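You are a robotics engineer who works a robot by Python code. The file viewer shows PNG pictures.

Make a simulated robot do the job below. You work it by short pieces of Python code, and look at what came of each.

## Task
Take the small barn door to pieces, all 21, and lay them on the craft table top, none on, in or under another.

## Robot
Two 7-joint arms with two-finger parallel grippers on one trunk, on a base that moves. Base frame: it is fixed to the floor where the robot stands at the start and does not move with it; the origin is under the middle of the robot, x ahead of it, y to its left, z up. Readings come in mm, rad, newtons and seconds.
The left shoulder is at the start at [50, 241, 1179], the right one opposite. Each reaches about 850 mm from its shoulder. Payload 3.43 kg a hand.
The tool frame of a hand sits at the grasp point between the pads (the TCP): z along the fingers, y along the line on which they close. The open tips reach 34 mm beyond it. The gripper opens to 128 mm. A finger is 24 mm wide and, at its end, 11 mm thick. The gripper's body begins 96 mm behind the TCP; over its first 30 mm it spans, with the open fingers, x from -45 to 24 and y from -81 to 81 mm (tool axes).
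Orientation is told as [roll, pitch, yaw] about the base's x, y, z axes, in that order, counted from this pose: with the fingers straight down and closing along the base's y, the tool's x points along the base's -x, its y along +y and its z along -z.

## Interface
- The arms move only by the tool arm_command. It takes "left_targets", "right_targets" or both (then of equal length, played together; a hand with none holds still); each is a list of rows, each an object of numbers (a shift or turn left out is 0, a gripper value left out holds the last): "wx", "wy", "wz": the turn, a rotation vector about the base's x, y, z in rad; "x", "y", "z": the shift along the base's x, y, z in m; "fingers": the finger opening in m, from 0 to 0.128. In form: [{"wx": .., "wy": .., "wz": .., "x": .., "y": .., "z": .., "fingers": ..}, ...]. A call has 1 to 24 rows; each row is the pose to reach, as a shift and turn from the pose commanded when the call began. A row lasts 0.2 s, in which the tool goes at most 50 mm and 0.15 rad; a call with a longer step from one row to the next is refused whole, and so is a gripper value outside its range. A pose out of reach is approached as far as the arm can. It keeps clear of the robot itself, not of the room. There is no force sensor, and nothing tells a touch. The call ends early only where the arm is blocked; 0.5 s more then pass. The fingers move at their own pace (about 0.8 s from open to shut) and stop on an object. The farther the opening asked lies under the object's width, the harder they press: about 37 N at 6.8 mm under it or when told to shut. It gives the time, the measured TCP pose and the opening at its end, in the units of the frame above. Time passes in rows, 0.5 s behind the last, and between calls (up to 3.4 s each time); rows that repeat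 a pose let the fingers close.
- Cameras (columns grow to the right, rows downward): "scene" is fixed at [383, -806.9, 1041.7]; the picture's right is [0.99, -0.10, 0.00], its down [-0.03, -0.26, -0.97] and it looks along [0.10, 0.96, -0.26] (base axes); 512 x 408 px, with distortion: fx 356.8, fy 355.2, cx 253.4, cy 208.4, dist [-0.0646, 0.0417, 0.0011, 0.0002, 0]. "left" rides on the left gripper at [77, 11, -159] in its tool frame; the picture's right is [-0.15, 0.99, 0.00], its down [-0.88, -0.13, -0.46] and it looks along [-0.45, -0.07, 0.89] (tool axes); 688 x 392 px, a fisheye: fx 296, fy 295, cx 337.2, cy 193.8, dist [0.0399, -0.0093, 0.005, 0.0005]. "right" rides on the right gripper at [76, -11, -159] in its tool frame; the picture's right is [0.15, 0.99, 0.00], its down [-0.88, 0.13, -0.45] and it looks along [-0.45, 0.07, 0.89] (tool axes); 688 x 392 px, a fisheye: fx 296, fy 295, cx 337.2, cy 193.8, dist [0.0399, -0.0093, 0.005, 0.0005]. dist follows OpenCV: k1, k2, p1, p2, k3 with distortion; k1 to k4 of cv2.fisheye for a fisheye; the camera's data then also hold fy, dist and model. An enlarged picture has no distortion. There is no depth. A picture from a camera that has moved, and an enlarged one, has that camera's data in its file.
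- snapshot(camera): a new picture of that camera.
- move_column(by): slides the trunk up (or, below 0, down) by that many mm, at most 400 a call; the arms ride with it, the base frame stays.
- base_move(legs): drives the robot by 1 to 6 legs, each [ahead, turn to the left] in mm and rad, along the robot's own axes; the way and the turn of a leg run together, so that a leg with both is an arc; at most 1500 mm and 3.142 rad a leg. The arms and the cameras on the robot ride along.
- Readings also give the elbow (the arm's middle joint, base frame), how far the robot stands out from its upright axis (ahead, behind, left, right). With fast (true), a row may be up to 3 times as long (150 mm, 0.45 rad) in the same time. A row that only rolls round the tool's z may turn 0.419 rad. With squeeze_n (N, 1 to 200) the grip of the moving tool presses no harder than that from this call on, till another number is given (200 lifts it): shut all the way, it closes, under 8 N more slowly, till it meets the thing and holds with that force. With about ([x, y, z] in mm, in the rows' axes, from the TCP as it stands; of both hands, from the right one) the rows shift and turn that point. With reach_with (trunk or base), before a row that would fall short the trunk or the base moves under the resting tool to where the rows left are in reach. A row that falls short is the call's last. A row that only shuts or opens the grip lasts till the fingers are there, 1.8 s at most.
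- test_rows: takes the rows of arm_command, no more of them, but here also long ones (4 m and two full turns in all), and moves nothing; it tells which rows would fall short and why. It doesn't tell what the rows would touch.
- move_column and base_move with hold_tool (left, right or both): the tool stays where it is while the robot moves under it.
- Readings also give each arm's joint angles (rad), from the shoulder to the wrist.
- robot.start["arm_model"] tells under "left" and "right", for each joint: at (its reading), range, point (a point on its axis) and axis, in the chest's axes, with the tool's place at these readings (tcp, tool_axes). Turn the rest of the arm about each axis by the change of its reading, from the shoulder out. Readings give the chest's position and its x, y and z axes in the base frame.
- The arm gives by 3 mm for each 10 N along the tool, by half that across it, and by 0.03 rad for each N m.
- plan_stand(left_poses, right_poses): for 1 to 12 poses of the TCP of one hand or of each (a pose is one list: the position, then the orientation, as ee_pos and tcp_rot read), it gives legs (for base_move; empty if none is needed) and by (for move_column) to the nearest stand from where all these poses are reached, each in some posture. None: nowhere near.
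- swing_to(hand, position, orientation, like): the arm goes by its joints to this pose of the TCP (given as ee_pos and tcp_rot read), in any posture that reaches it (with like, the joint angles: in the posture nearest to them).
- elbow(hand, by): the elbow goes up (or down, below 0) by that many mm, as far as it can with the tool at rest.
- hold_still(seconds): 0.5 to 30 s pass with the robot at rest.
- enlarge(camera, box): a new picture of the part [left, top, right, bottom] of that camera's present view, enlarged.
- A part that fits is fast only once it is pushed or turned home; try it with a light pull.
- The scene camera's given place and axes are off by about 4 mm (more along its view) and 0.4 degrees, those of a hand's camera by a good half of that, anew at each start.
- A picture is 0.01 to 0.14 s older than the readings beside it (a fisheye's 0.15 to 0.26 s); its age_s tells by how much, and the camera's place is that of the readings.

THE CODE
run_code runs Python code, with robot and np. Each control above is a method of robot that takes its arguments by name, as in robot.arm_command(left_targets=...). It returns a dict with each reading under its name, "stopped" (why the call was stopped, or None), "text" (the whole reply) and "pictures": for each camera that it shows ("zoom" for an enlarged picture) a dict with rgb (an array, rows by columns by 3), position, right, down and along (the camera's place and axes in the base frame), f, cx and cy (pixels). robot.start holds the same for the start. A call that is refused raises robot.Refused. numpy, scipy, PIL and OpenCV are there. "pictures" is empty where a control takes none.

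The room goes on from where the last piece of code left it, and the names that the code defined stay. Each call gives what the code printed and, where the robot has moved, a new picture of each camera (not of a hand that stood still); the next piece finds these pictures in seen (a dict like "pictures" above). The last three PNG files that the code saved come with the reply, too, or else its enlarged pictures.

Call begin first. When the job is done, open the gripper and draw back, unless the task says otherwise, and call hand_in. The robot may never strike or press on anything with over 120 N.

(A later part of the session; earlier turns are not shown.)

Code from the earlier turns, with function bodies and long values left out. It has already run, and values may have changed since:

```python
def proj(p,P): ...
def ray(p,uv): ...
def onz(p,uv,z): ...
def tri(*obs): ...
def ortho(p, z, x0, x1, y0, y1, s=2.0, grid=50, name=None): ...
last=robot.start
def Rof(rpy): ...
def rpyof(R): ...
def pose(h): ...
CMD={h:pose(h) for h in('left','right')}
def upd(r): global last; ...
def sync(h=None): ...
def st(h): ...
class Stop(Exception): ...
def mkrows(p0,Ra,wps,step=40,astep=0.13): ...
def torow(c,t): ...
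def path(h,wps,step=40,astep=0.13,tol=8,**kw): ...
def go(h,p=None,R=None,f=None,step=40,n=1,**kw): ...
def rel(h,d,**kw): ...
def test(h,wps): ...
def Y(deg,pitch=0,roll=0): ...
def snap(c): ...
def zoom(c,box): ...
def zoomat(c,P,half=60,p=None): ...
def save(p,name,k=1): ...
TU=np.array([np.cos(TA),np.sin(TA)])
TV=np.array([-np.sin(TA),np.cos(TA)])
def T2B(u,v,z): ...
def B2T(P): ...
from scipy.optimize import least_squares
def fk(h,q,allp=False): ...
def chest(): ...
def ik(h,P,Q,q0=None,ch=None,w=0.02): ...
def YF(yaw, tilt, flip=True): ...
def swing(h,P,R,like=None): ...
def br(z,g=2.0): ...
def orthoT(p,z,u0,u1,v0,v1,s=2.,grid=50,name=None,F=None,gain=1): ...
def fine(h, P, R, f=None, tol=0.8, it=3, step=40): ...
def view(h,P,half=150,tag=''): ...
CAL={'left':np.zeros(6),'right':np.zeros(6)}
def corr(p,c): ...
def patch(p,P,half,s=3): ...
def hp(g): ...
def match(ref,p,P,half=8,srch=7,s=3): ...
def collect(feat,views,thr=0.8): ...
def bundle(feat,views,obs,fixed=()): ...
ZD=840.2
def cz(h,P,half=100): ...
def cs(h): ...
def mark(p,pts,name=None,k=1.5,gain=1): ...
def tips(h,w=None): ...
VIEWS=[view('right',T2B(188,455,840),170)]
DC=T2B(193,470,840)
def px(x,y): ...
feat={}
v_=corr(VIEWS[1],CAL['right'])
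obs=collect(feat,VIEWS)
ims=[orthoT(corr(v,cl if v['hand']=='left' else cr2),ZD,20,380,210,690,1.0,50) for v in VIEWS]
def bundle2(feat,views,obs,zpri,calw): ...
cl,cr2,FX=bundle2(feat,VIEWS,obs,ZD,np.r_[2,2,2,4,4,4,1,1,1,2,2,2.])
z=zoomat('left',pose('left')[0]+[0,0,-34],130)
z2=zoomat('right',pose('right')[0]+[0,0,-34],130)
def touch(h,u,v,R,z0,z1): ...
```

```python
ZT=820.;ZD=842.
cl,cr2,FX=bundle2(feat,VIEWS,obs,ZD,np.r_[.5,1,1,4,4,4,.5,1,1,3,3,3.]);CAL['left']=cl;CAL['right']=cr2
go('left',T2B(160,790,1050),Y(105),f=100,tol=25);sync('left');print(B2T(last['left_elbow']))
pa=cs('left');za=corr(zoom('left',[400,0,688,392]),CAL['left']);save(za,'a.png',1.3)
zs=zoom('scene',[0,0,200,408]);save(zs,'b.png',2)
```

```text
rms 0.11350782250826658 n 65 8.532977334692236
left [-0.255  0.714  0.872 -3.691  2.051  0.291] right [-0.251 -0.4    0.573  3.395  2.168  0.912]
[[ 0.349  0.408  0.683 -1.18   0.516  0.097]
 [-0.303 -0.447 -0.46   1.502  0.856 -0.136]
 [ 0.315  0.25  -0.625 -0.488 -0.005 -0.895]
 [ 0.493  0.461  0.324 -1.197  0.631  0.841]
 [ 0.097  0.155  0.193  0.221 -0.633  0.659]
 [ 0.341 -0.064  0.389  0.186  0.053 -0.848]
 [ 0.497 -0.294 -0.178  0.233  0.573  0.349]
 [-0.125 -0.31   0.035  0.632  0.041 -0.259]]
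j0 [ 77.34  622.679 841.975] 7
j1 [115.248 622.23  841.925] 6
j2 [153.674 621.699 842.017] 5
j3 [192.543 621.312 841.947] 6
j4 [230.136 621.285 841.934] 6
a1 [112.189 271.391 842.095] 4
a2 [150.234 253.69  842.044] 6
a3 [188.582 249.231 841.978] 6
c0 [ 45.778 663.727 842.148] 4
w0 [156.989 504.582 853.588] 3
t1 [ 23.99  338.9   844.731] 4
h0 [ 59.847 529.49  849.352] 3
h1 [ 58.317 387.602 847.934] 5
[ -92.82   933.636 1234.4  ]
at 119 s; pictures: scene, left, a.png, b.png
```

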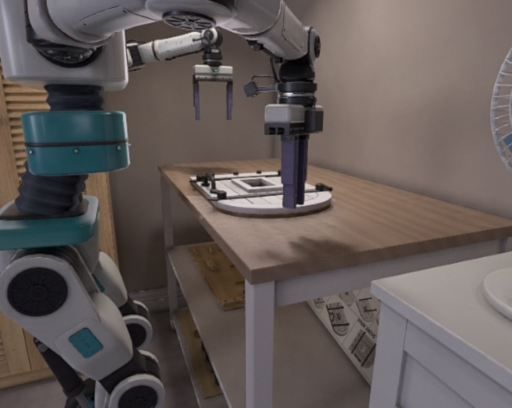

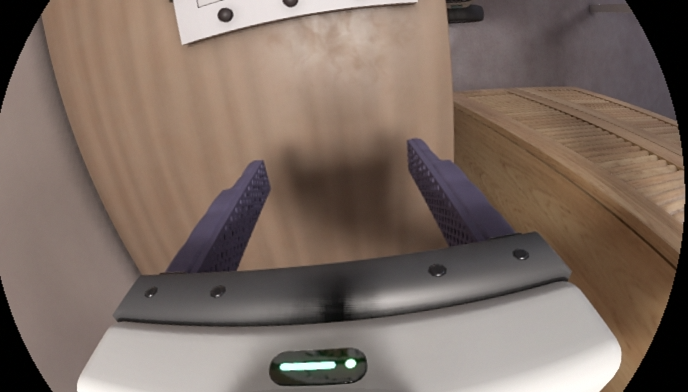

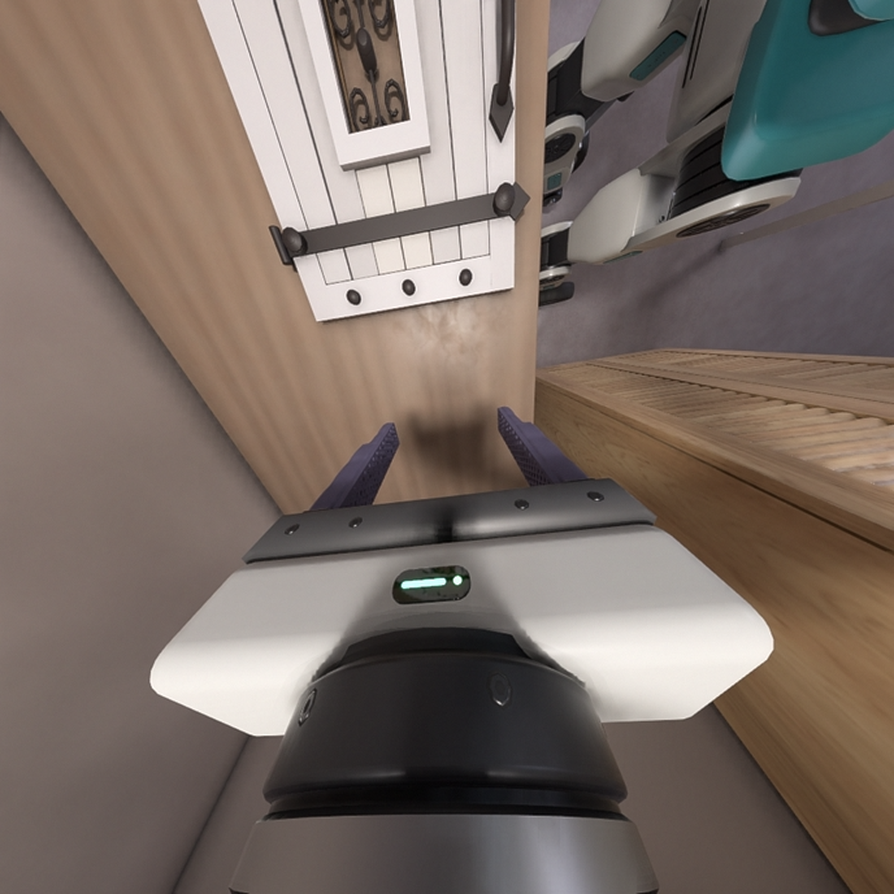

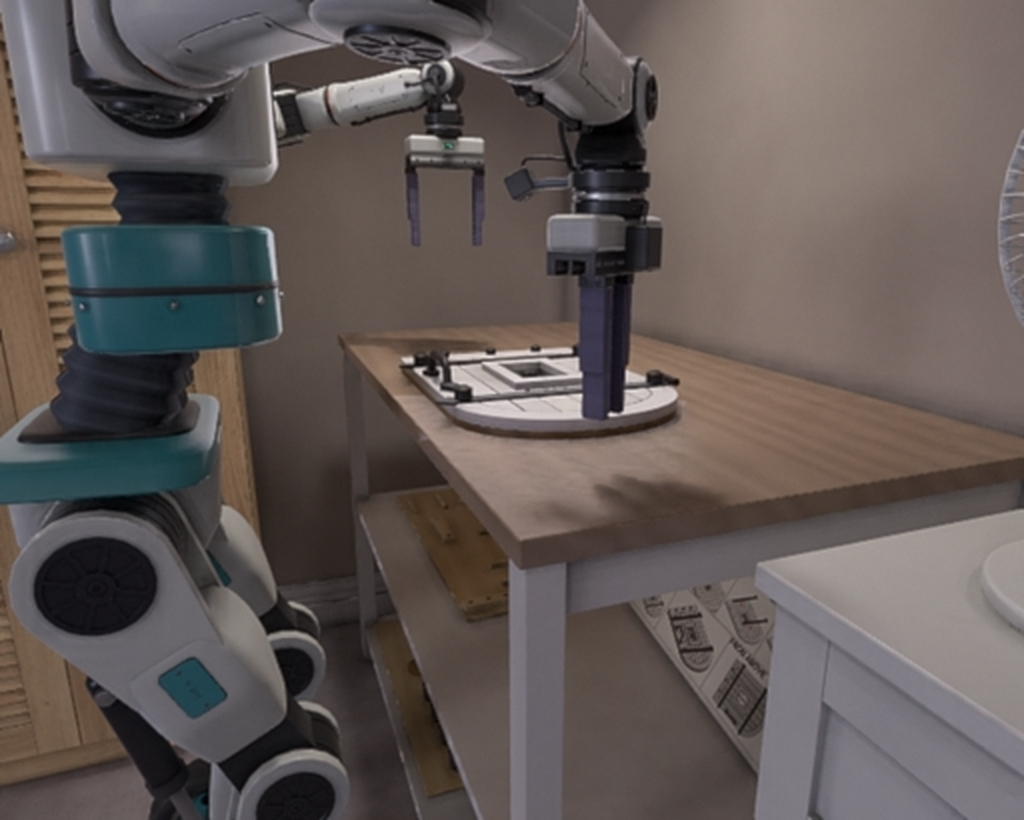

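```python
k=1.3
for uv in [(537,370),(660,349),(600,358)]: print('floor',B2T(onz(za,np.array(uv)/k,0)))
# vertical corner edge: intersect ray bearings
o=B2T(za['position']);print('cam',o)
for uv in [(894,548),(700,458),(560,385)]:
    d=ray(za,np.array(uv)/k);print([d[:2]@TU,d[:2]@TV,d[2]],np.degrees(np.arctan2(d[:2]@TV,d[:2]@TU)))
for uv in [(240,350),(259,530)]:
    d=ray(zs,np.array(uv)/2);print(B2T(zs['position']),[d[:2]@TU,d[:2]@TV,d[2]])
def xbear(p1,uv1,p2,uv2):
    a=ray(p1,uv1)[:2];b=ray(p2,uv2)[:2];t=np.linalg.solve(np.c_[a,-b],(np.array(p2['position'])-p1['position'])[:2]);return B2T(np.r_[p1['position'][:2]+a*t[0],0])
print('corner',xbear(za,np.array((894,548))/k,zs,np.array((240,350))/2))
print('floor from scene',B2T(onz(zs,(0,785/2),0)),B2T(onz(zs,(60,760/2),0)))
print('back wall floor',B2T(onz(zs,(310/2,626/2),0)))
```

```text
floor [-322.123  938.003   -0.   ]
floor [-960.789  928.348    0.   ]
floor [-654.486  926.538    0.   ]
cam [ 150.635  710.788 1209.552]
[np.float64(-0.8246336262292298), np.float64(0.4973340609963714), np.float64(-0.26951477559660575)] 148.90594769214124
[np.float64(-0.7176071098971405), np.float64(0.43497651073959526), np.float64(-0.5439075941094038)] 148.77791207988278
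[np.float64(-0.4353783602189839), np.float64(0.23617223649012947), np.float64(-0.8687165004558616)] 151.5222556915146
[-167.813 -460.146 1041.7  ] [np.float64(-0.029393966694925597), np.float64(0.988146144124614), np.float64(-0.15067578628829242)]
[-167.813 -460.146 1041.7  ] [np.float64(-0.027878999654910468), np.float64(0.9237454818529744), np.float64(-0.3819908979733126)]
corner [-209.098  927.742    0.   ]
floor from scene [-727.275  954.989    0.   ] [-519.686  947.534    0.   ]
back wall floor [-118.849 1331.362    0.   ]
at 119 s; pictures: none, as the robot has not moved
```

```python
CORN=np.array([-209.,928.])
def elbow_clear(P,R):
    # worst case: elbow swung out level to the left
    c,C=chest();s=B2T(c+C@[50,241,0]);w=B2T(np.array(P)-R[:,2]*236)
    d=np.linalg.norm(w-s);dd=min(d,611);a=(311**2+dd**2-301**2)/(2*dd);hh=np.sqrt(max(311**2-a*a,0))
    n=(w-s)/d;l=np.array([-n[1],n[0],0]);l/=np.linalg.norm(l);e=s+n*a+l*hh
    def seg(A,B):
        pts=[A+(B-A)*t for t in np.linspace(0,1,20)]
        return min(np.hypot(max(p[0]-CORN[0],0),max(CORN[1]-p[1],0)) for p in pts)
    return min(seg(s,e),seg(e,w)),d
_path=path
def path(h,wps,step=40,astep=0.13,tol=8,minclear=100,**kw):
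    if h=='left':
        m=min(elbow_clear(t[0],t[1])[0] for t in mkrows(*CMD[h],wps,step,astep))
        if m<minclear: raise Stop(f'elbow clearance {m:.0f}')
    return _path(h,wps,step,astep,tol,**kw)
print(elbow_clear(*pose('left')))
DO=FX['j3'].copy();db=(FX['j3']-FX['a3'])[:2];db/=np.linalg.norm(db);DYAW=np.degrees(np.arctan2(-db[0],db[1]));print(DYAW)
def D2B(a,b,z):
    t=np.radians(DYAW);return np.array([DO[0]+a*np.cos(t)-b*np.sin(t),DO[1]+a*np.sin(t)+b*np.cos(t),z])
def B2D(P):
    t=np.radians(DYAW);d=np.array(P)-DO;return np.array([d[0]*np.cos(t)+d[1]*np.sin(t),-d[0]*np.sin(t)+d[1]*np.cos(t),P[2]])
V=[corr(v,CAL[v['hand']]) for v in VIEWS]
a=orthoT(V[7],ZD+9,-170,170,-130,60,3,20,F=D2B);b=orthoT(V[4],ZD+9,-170,170,-130,60,3,20,F=D2B)
save(np.hstack([a,b]),'a.png')
orthoT(V[1],ZD,-175,175,-420,60,2.8,20,'b.png',F=D2B);
```

```text
(np.float64(100.28975160494431), np.float64(424.9937353835725))
14.390133477832245
at 119 s; pictures: a.png, b.png
```

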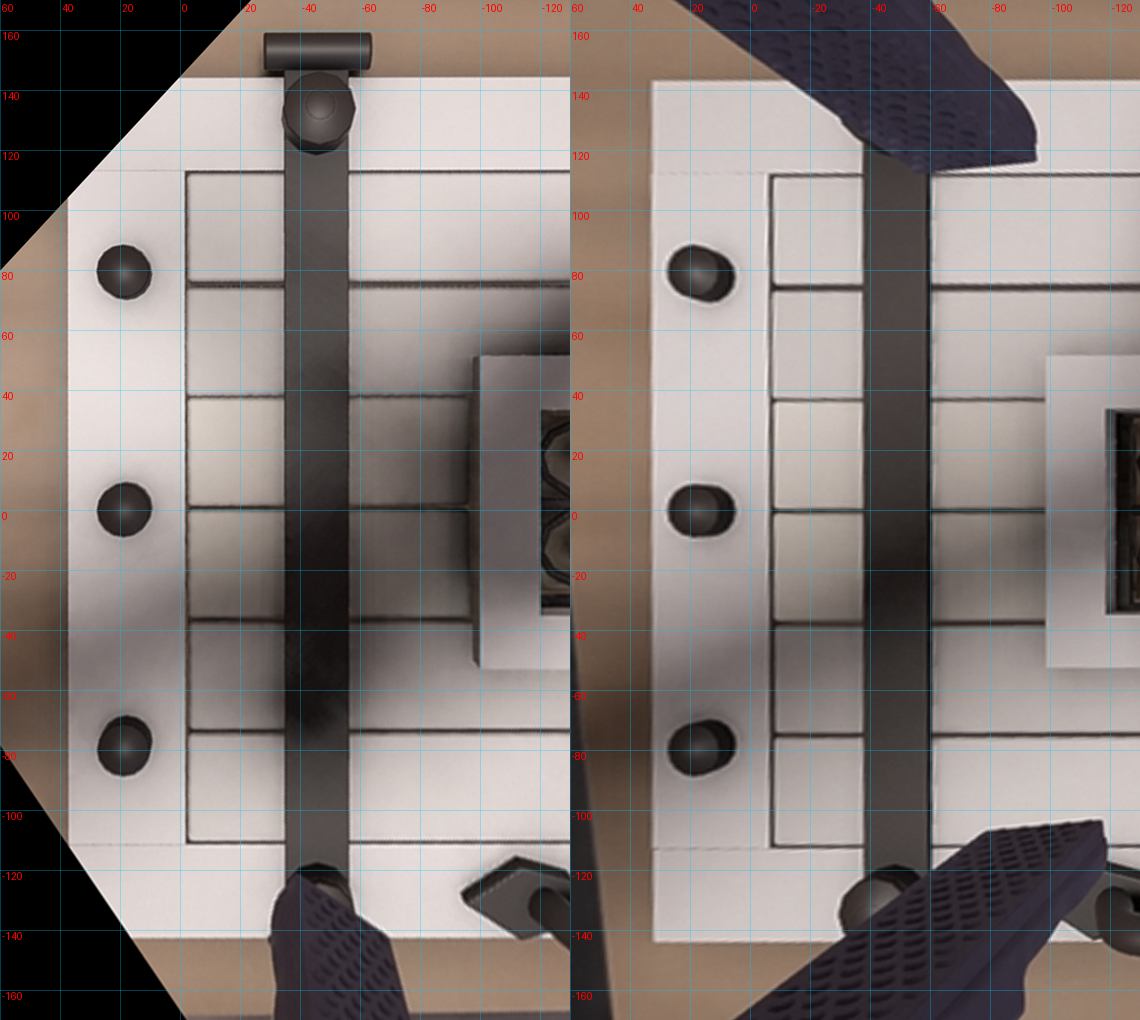

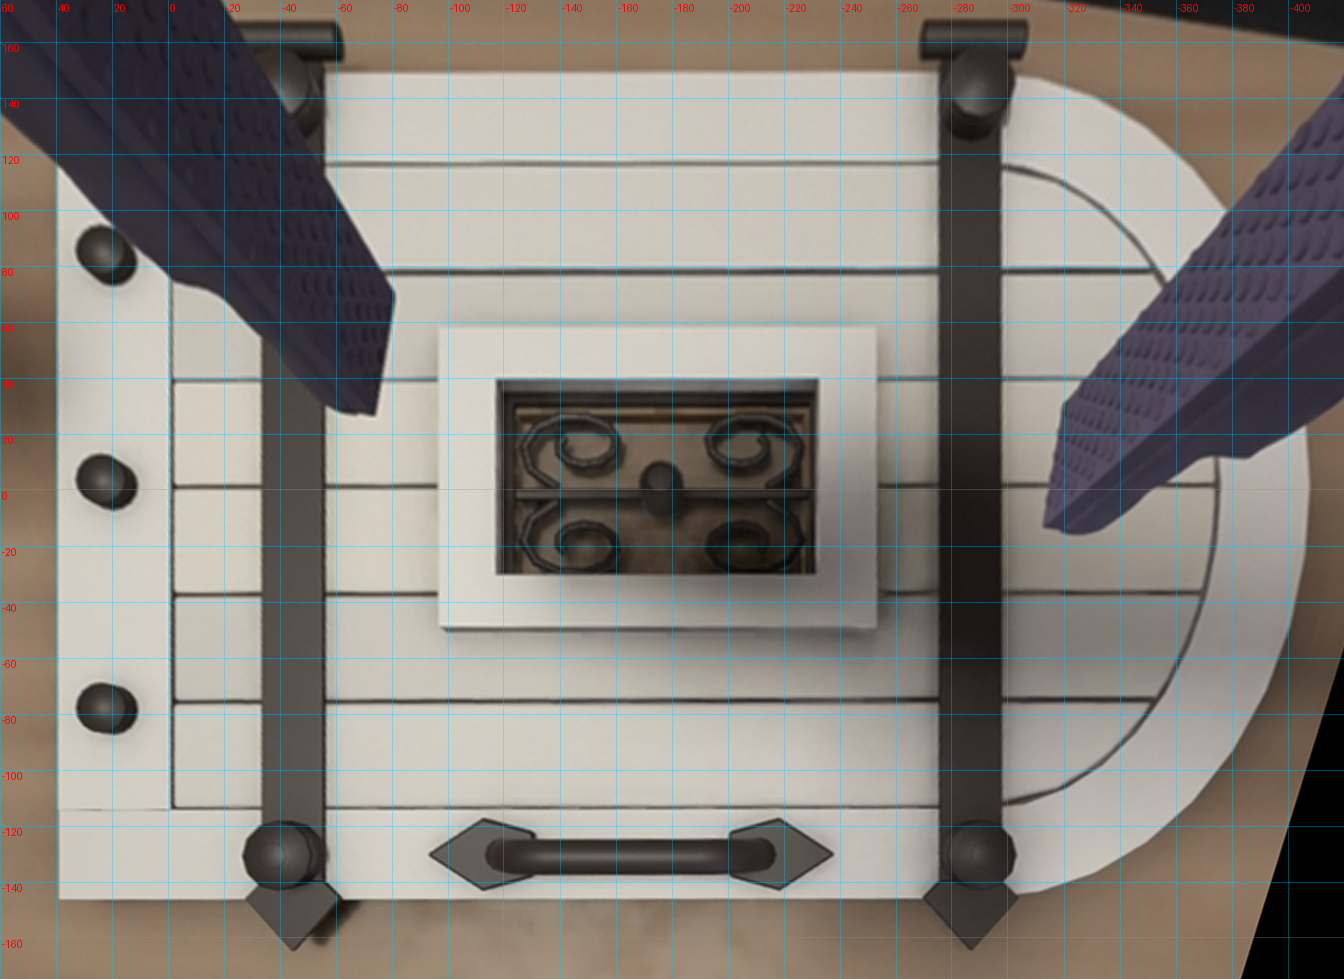

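```python
def tipgoal(Ptip,R): return np.array(Ptip,float)-R[:,2]*34
def tippos(h): p,R=pose(h);return p+R[:,2]*34
go('left',T2B(200,720,1000),Y(140),f=40,tol=25,minclear=95);sync('left')
Rs=YF(DYAW,0);Ps=D2B(0,18.7,ZD+1.3)
fine('left',tipgoal(Ps,Rs)+[0,0,25],Rs,f=40);st('left')
z=cz('left',Ps,70);mark(z,tips('left')+[t-[0,0,25] for t in tips('left')]+[Ps+[0,0,11]],'a.png');
```

```text
left t 123.3 pos [446.2, 349.7, 901.6] rot [0.001, -0.005, -2.886] w 39.8 err [-0.327  0.612 -0.7  ] stop None
at 123 s; pictures: scene, left, a.png
```

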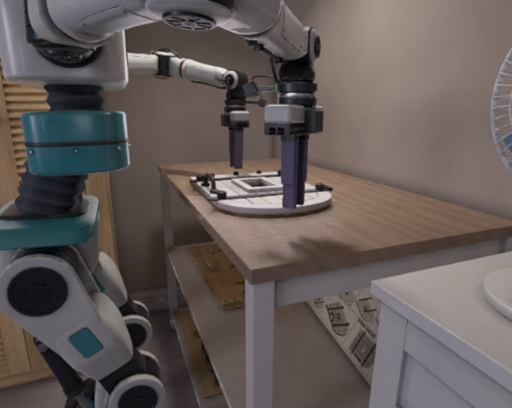

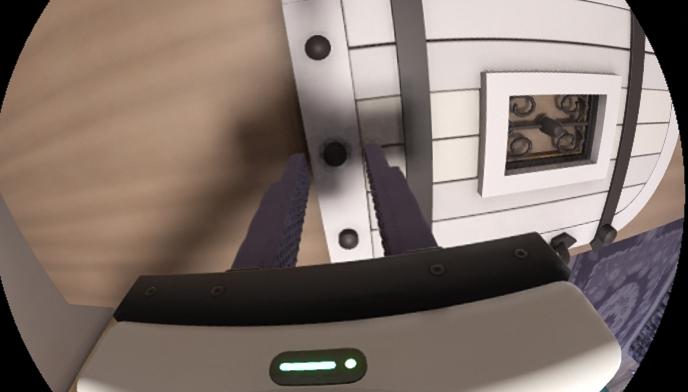

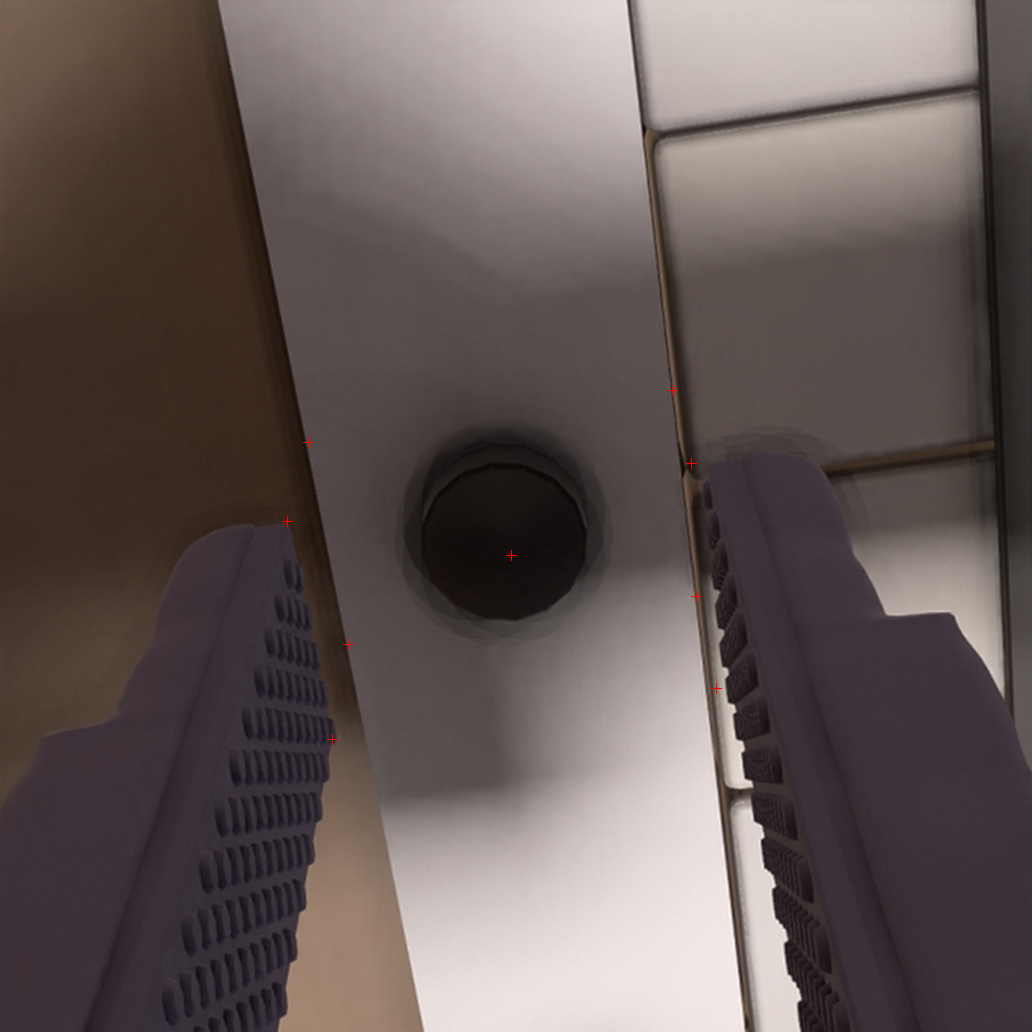

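```python
fine('left',tipgoal(Ps,Rs),Rs,step=12,tol=1.0);st('left')
go('left',f=5,n=5,squeeze_n=35);st('left')
zs0=zoom('scene',[180,150,300,225])
for i in range(4):
    rel('left',[0,0,3],n=2,tol=15);st('left')
zs=zoom('scene',[180,150,300,225]);save(np.vstack([zs0['rgb'],zs['rgb']]),'a.png',1.6)
```

```text
left t 124.9 pos [446.1, 349.1, 877.5] rot [-0.001, -0.003, -2.892] w 39.8 err [-0.427  0.012  0.2  ] stop None
left t 126.4 pos [446.7, 349.7, 878.0] rot [-0.001, -0.001, -2.892] w 16.5 err [0.173 0.612 0.7  ] stop None
left t 127.1 pos [447.2, 349.0, 878.2] rot [-0.003, -0.003, -2.892] w 16.4 err [ 0.673 -0.088 -2.1  ] stop None
left t 127.9 pos [447.2, 349.7, 881.4] rot [-0.006, -0.004, -2.893] w 16.4 err [ 0.673  0.612 -1.9  ] stop None
left t 128.6 pos [446.4, 349.6, 884.7] rot [-0.004, -0.002, -2.893] w 16.4 err [-0.127  0.512 -1.6  ] stop None
left t 129.3 pos [446.8, 348.7, 888.9] rot [-0.003, -0.003, -2.892] w 16.4 err [ 0.273 -0.388 -0.4  ] stop None
at 129 s; pictures: scene, left, a.png
```

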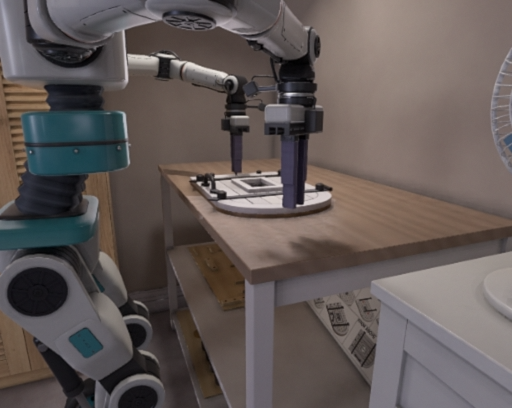

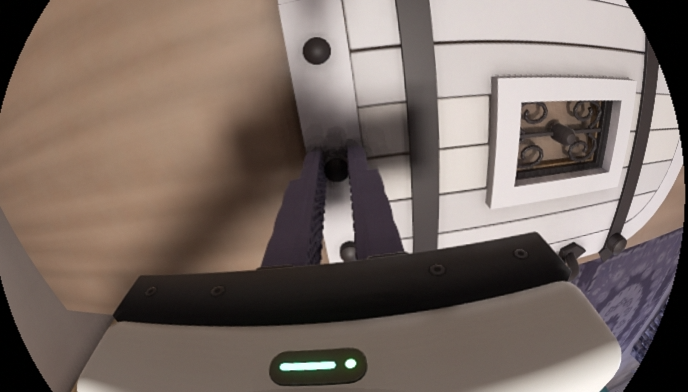

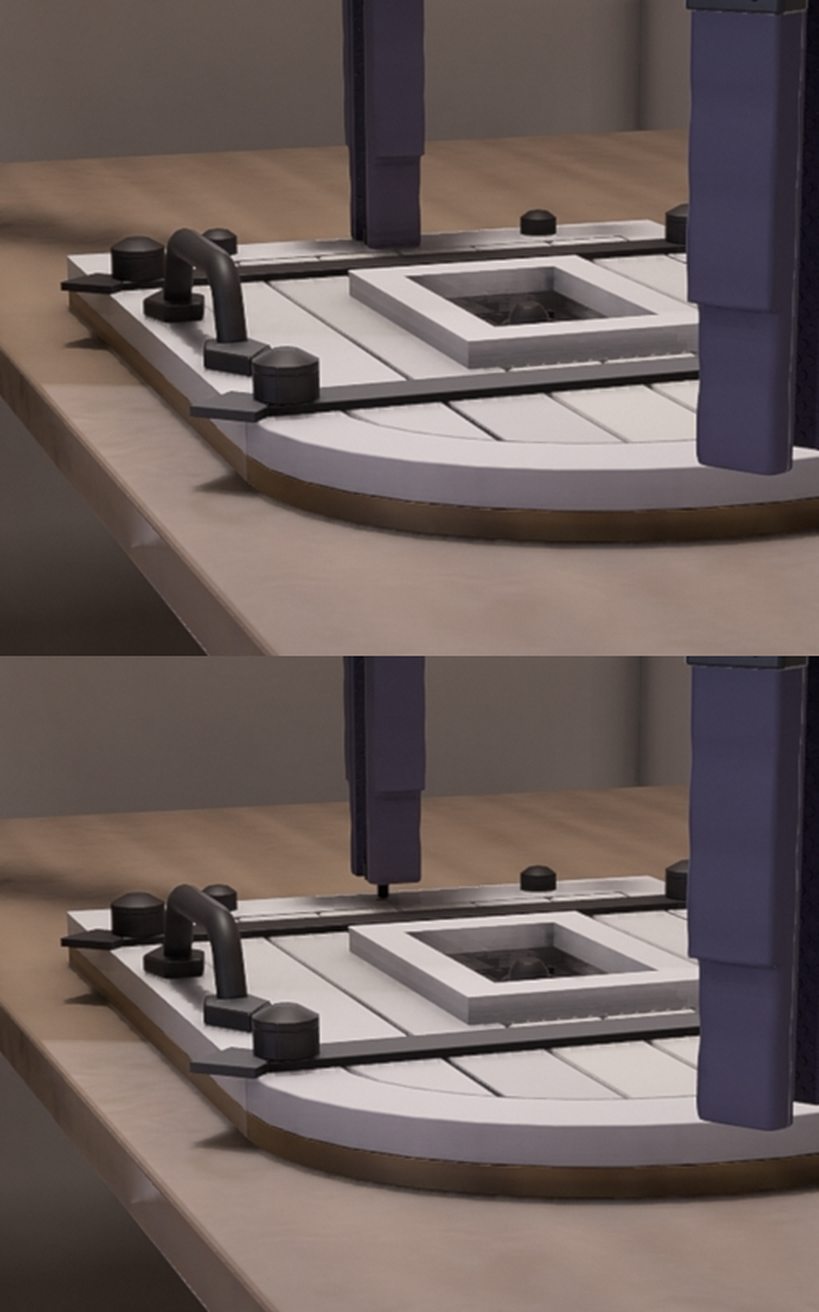

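```python
def put_stud(u,v):
    h='left';R=YF(15,48);P=tipgoal(T2B(u,v,ZT+10.2),R)
    rel(h,[0,0,60],step=20)
    test(h,[dict(p=P+[0,0,50],R=R),dict(p=P)])
    go(h,P+[0,0,50],R,tol=25);fine(h,P+[0,0,8],R,step=20);fine(h,P,R,step=8,it=1);st(h)
    go(h,f=24,n=3);go(h,f=50,n=3)
    go(h,CMD[h][0]-R[:,2]*30+[0,0,30],step=20,tol=25);sync(h)
    z=cz(h,T2B(u,v,ZT),70);return z
z=put_stud(500,725);save(z,'a.png')
```

```text
every row is in reach
left t 136.8 pos [697.1, 504.9, 851.5] rot [-0.008, 0.841, -2.888] w 16.4 err [ 0.187  0.734 -1.45 ] stop None
at 140 s; pictures: scene, left, a.png
```

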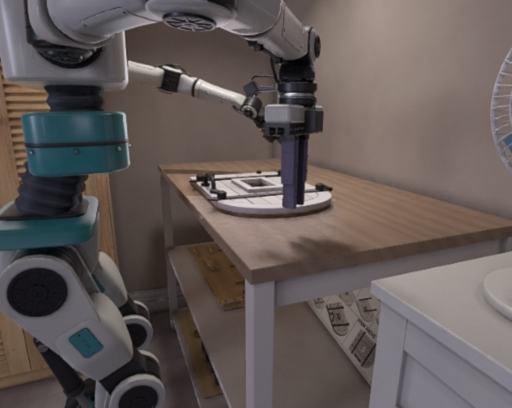

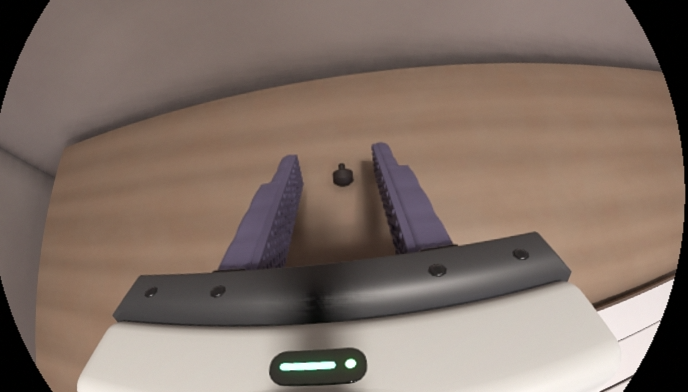

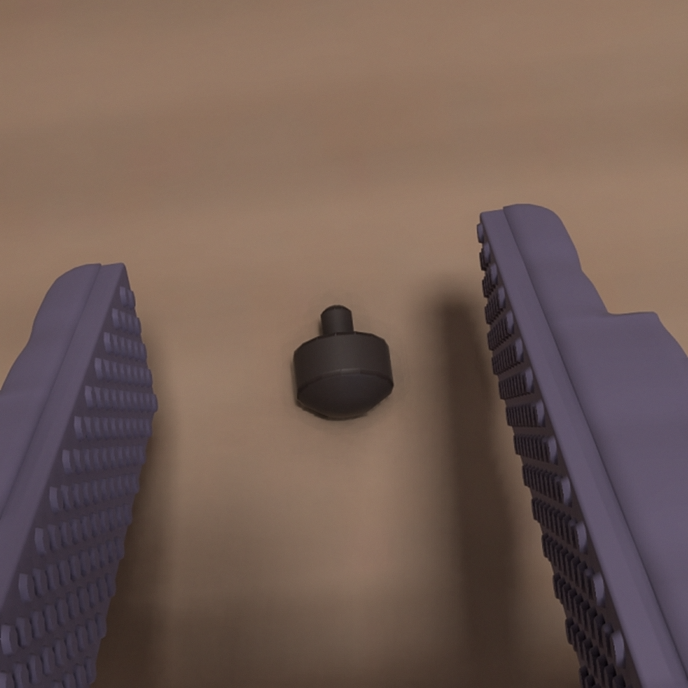

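```python
go('right',T2B(60,60,1080),Y(-40),f=40,tol=25);sync('right')
def pull(h,n=5,dz=3):
    out=[]
    for i in range(n):
        rel(h,[0,0,dz],n=1,tol=15);out.append(round(float(pose(h)[0][2]-CMD[h][0][2]),1))
    print('pull',out,'w',last[h+'_gripper_width']);return out
def get_stud(a):
    h='left';Ps=D2B(a,18.7,ZD+1.3)
    rel(h,[0,0,40],tol=25)
    go(h,tipgoal(Ps,Rs)+[0,0,70],Rs,f=40,tol=25,minclear=95)
    fine(h,tipgoal(Ps,Rs)+[0,0,20],Rs,f=40);fine(h,tipgoal(Ps,Rs),Rs,step=12,tol=1.0);st(h)
    go(h,f=5,n=5,squeeze_n=35)
    o=pull(h);assert 15<last['left_gripper_width']<18 and o[-1]>-1.5
get_stud(79.3);z=put_stud(505,650);save(z,'a.png')
get_stud(-79.3);z=put_stud(500,575);save(z,'b.png')
```

```text
left t 149.5 pos [524.2, 369.9, 877.2] rot [-0.002, -0.003, -2.889] w 39.6 err [ 0.861  1.104 -0.1  ] stop None
pull [-3.1, -0.7, -1.4, -0.9, 0.4] w 16.3
every row is in reach
left t 160.4 pos [720.9, 433.0, 855.2] rot [-0.003, 0.844, -2.883] w 16.4 err [-0.254 -0.016  2.25 ] stop None
left t 171.5 pos [370.3, 328.2, 877.4] rot [-0.006, 0.002, -2.889] w 39.6 err [ 0.585 -1.18   0.1  ] stop None
pull [-1.8, -3.8, -4.5, -2.7, -0.7] w 16.2
every row is in reach
left t 183.1 pos [734.3, 358.7, 853.2] rot [0.006, 0.833, -2.874] w 16.3 err [-1.436 -0.577  0.25 ] stop None
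at 187 s; pictures: scene, right, left, a.png, b.png
```

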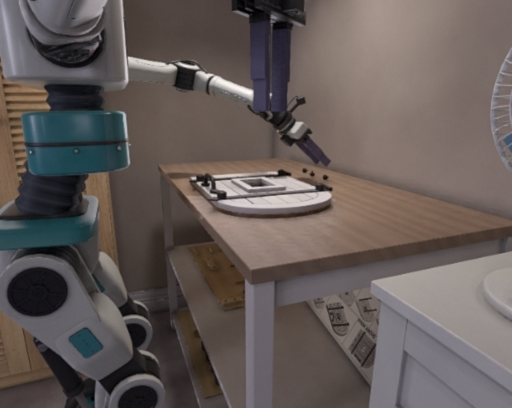

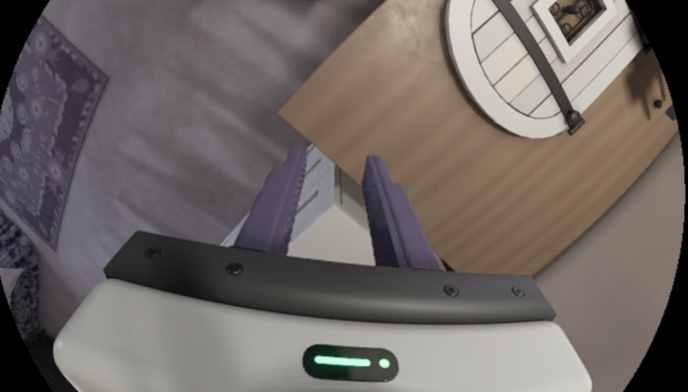

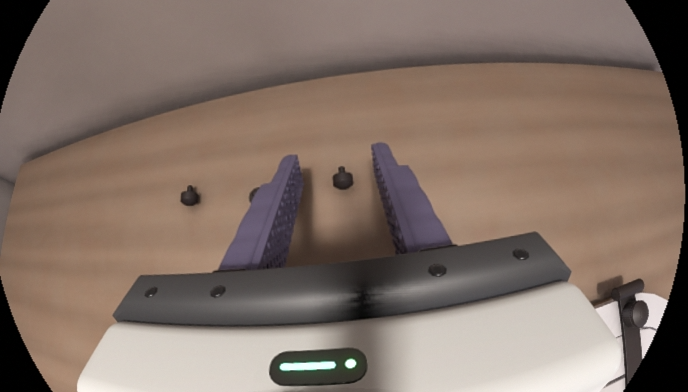

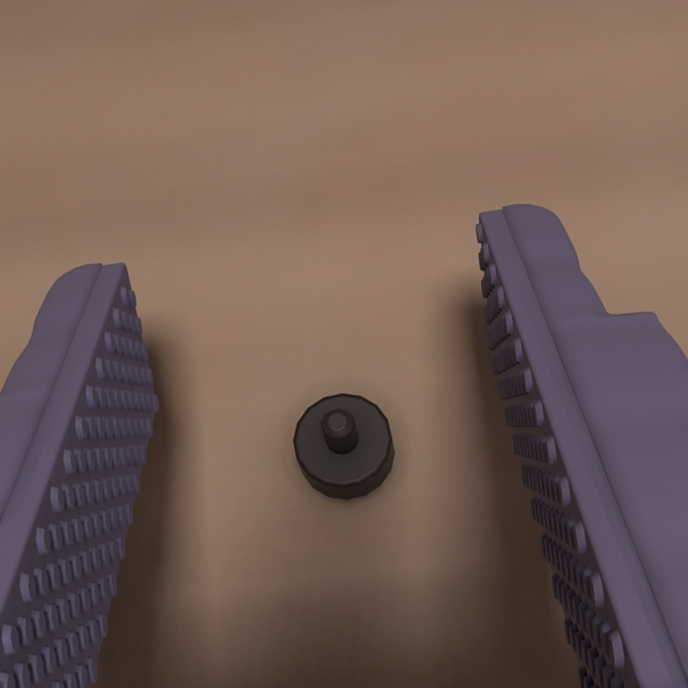

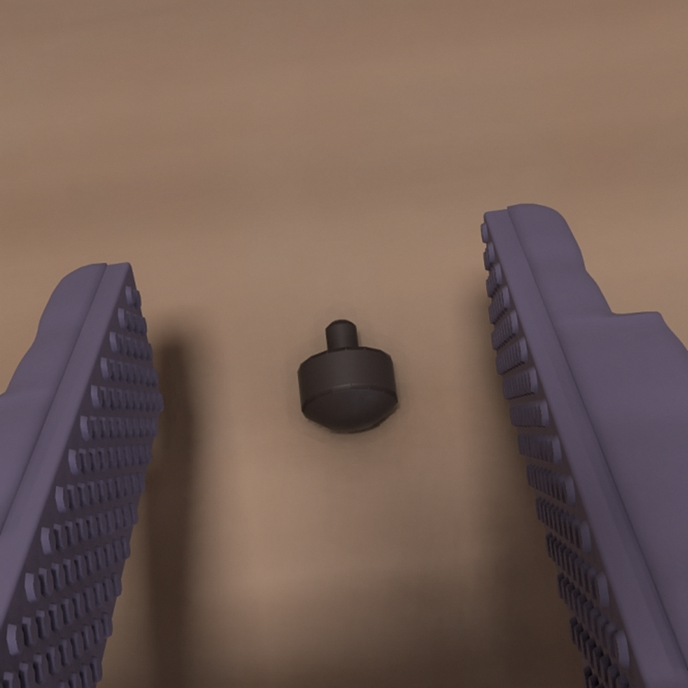

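```python
def over_cap(h,a,b,R,sh=2,tau=18):
    Pc=D2B(a+sh,b,ZD+4+1.3+12*np.sin(np.radians(tau)))
    rel(h,[0,0,40],tol=25)
    go(h,tipgoal(Pc,R)+[0,0,70],R,f=44,tol=25,minclear=95)
    fine(h,tipgoal(Pc,R)+[0,0,22],R,f=44);st(h)
    z=cz(h,Pc,70);im=mark(z,[t-[0,0,22] for t in tips(h)]+[D2B(a,b,ZD+21)]+[D2B(a+12*np.cos(t),b+12*np.sin(t),ZD+17) for t in np.arange(8)*np.pi/4],gain=1.5)
    return Pc,im
Rc=YF(DYAW,18)
Pc,im=over_cap('left',130.5,-45.5,Rc);save(im,'a.png')
```

```text
left t 191.3 pos [581.1, 316.9, 904.9] rot [0.0, 0.318, -2.895] w 44.2 err [ 0.451 -0.321 -0.444] stop None
at 191 s; pictures: scene, left, a.png
```

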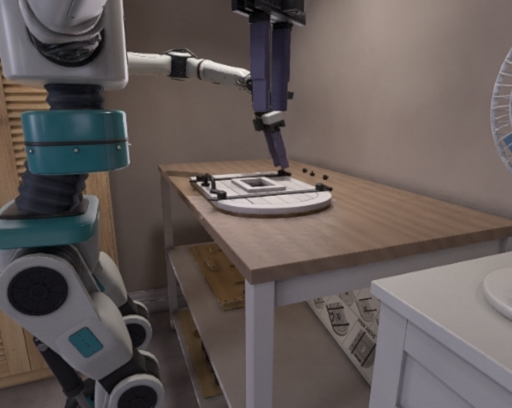

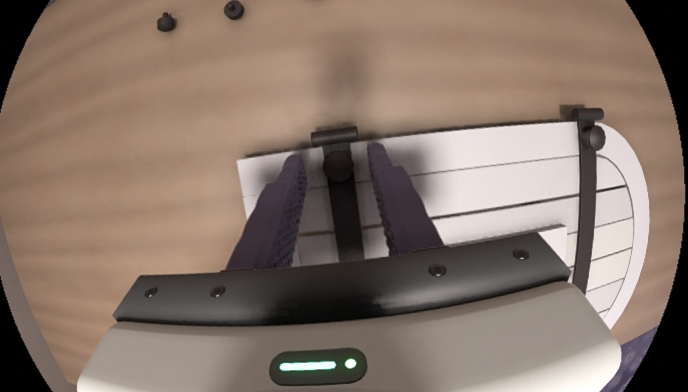

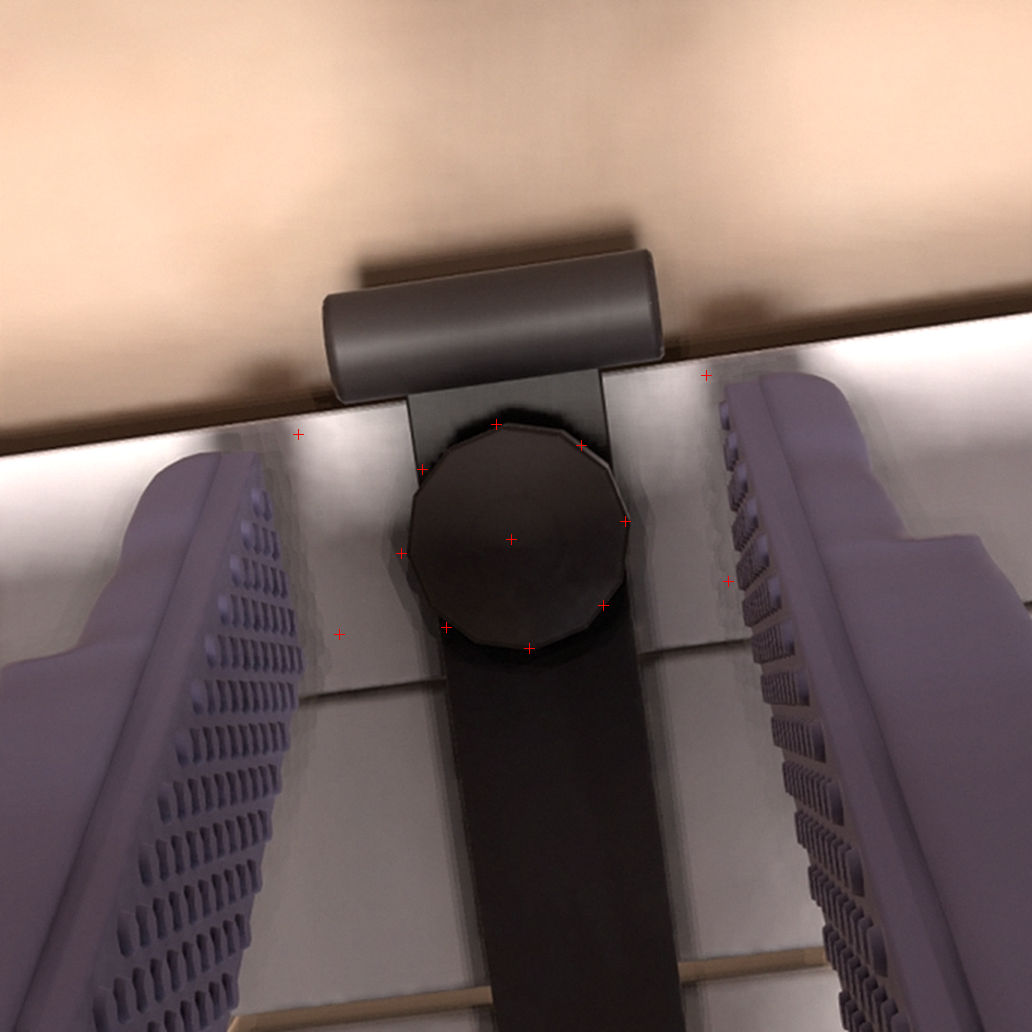

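```python
def grip_cap(h,Pc,R):
    fine(h,tipgoal(Pc,R),R,step=12,tol=1.0);st(h)
    go(h,f=10,n=5,squeeze_n=35);st(h)
    return pull(h,5)
zs0=zoom('scene',[180,140,340,225])
o=grip_cap('left',Pc,Rc)
zs=zoom('scene',[180,140,340,225]);save(np.vstack([zs0['rgb'][60:350],zs['rgb'][60:350]]),'a.png',2)
```

```text
left t 193.2 pos [581.3, 316.8, 883.2] rot [0.001, 0.317, -2.893] w 44.2 err [ 0.651 -0.421 -0.144] stop None
left t 194.7 pos [581.1, 316.6, 883.1] rot [-0.002, 0.319, -2.892] w 23.1 err [ 0.451 -0.621 -0.244] stop None
pull [-3.2, -6.1, -6.4, -5.1, -6.3] w 23.1
at 197 s; pictures: scene, left, a.png
```

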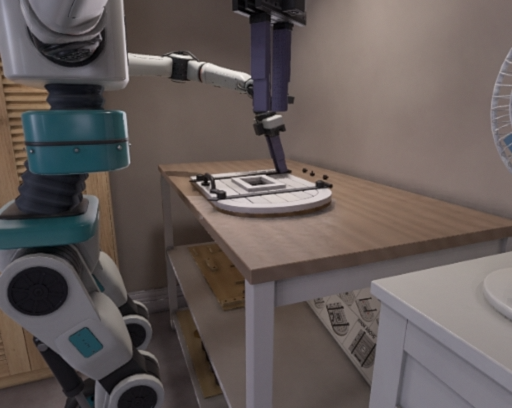

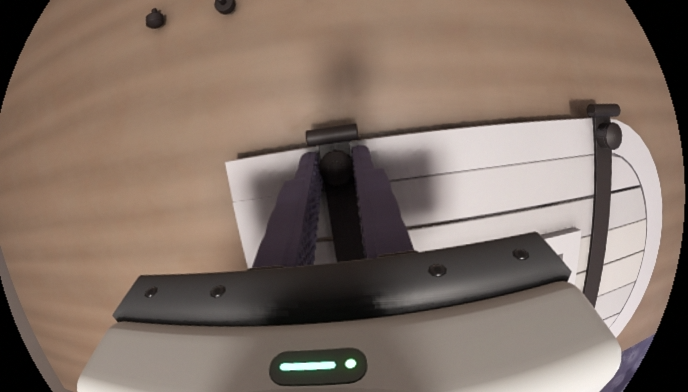

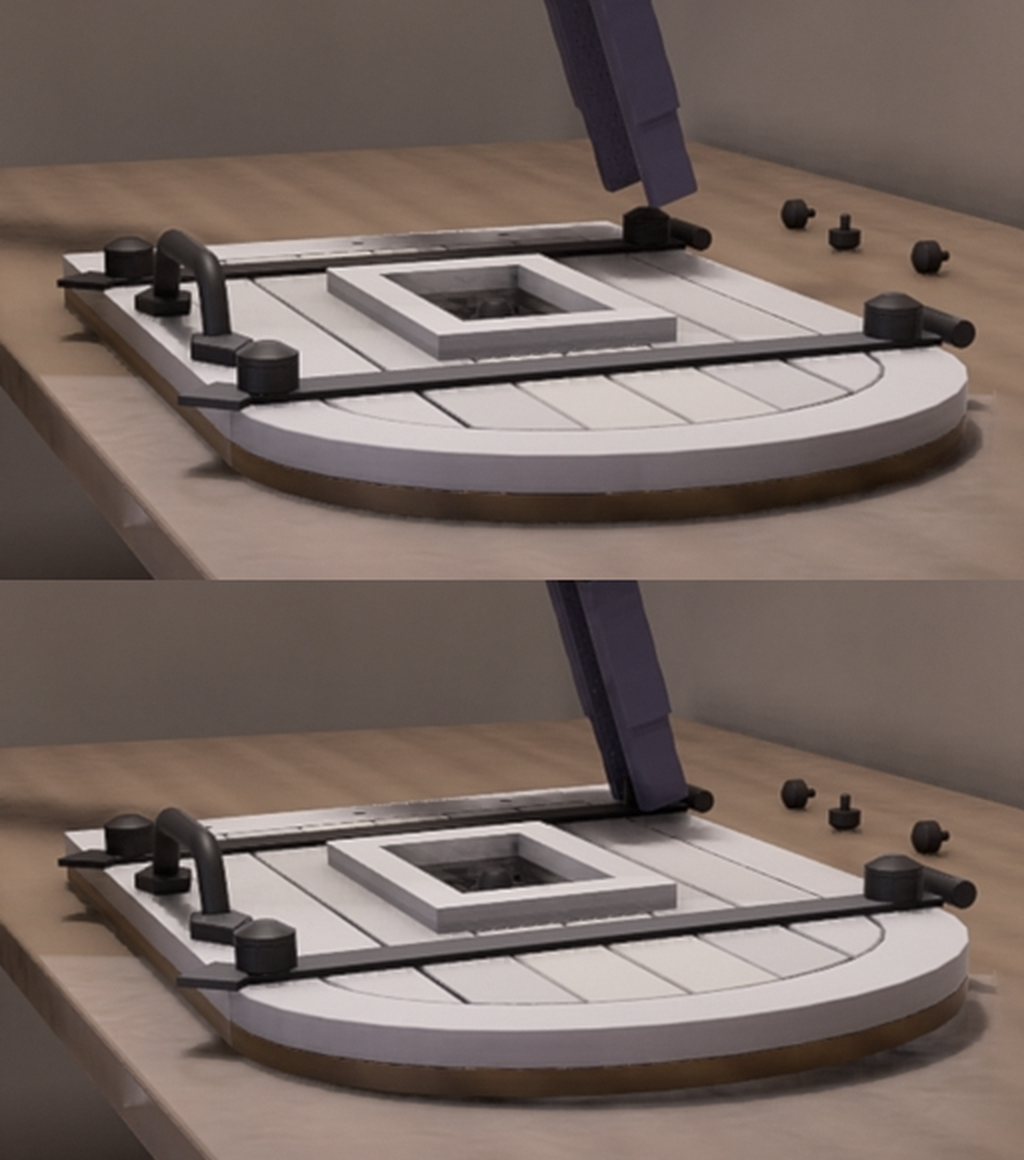

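```python
go('left',tipgoal(Pc,Rc),step=4);st('left')
def hold(h,a,b,R,z=None,pre=3.0):
    z=z or ZD
    low=12*abs(R[2,0])+11*abs(R[2,1])
    P=tipgoal(D2B(a,b,z+low),R)
    go(h,P+[0,0,90],R,f=0,tol=25,minclear=95);fine(h,P+[0,0,12],R,step=25);go(h,P-[0,0,pre],step=5);st(h)
Rh=YF(45,25)
go('right',T2B(130,200,1000),Y(-100),f=0,tol=25);sync('right')
test('right',[dict(p=tipgoal(D2B(90,-230,ZD+90),Rh),R=Rh)])
hold('right',90,-230,Rh)
```

```text
left t 198.3 pos [582.8, 316.7, 884.7] rot [0.0, 0.312, -2.894] w 23.1 err [ 2.151 -0.521  1.356] stop None
every row is in reach
right t 205.9 pos [582.8, 121.6, 879.5] rot [0.008, 0.437, -2.349] w 0.0 err [-2.551  1.202  4.614] stop None
at 206 s; pictures: scene, right, left
```

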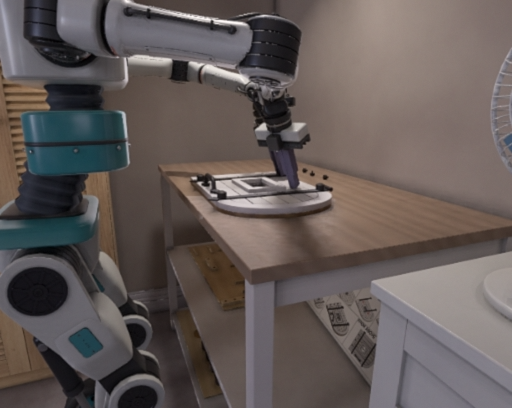

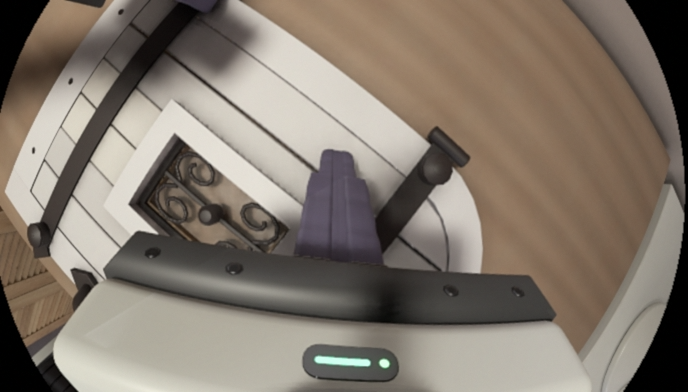

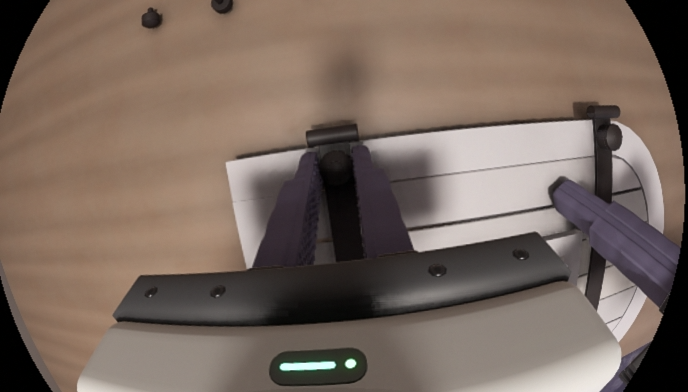

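```python
o=pull('left',6);st('left');st('right')
z=cz('left',Pc,70);save(z,'a.png')
zs=zoom('scene',[180,140,340,225]);save(zs,'b.png',2)
```

```text
pull [-1.6, -5.1, -8.2, -8.7, -8.9, -3.8] w 22.8
left t 209.2 pos [579.7, 318.8, 897.5] rot [0.004, 0.307, -2.892] w 22.8 err [-0.949  1.579 -3.844] stop None
right t 209.2 pos [583.4, 123.4, 882.2] rot [0.0, 0.436, -2.35] w 0.0 err [-1.951  3.002  7.314] stop None
at 209 s; pictures: scene, left, a.png, b.png
```

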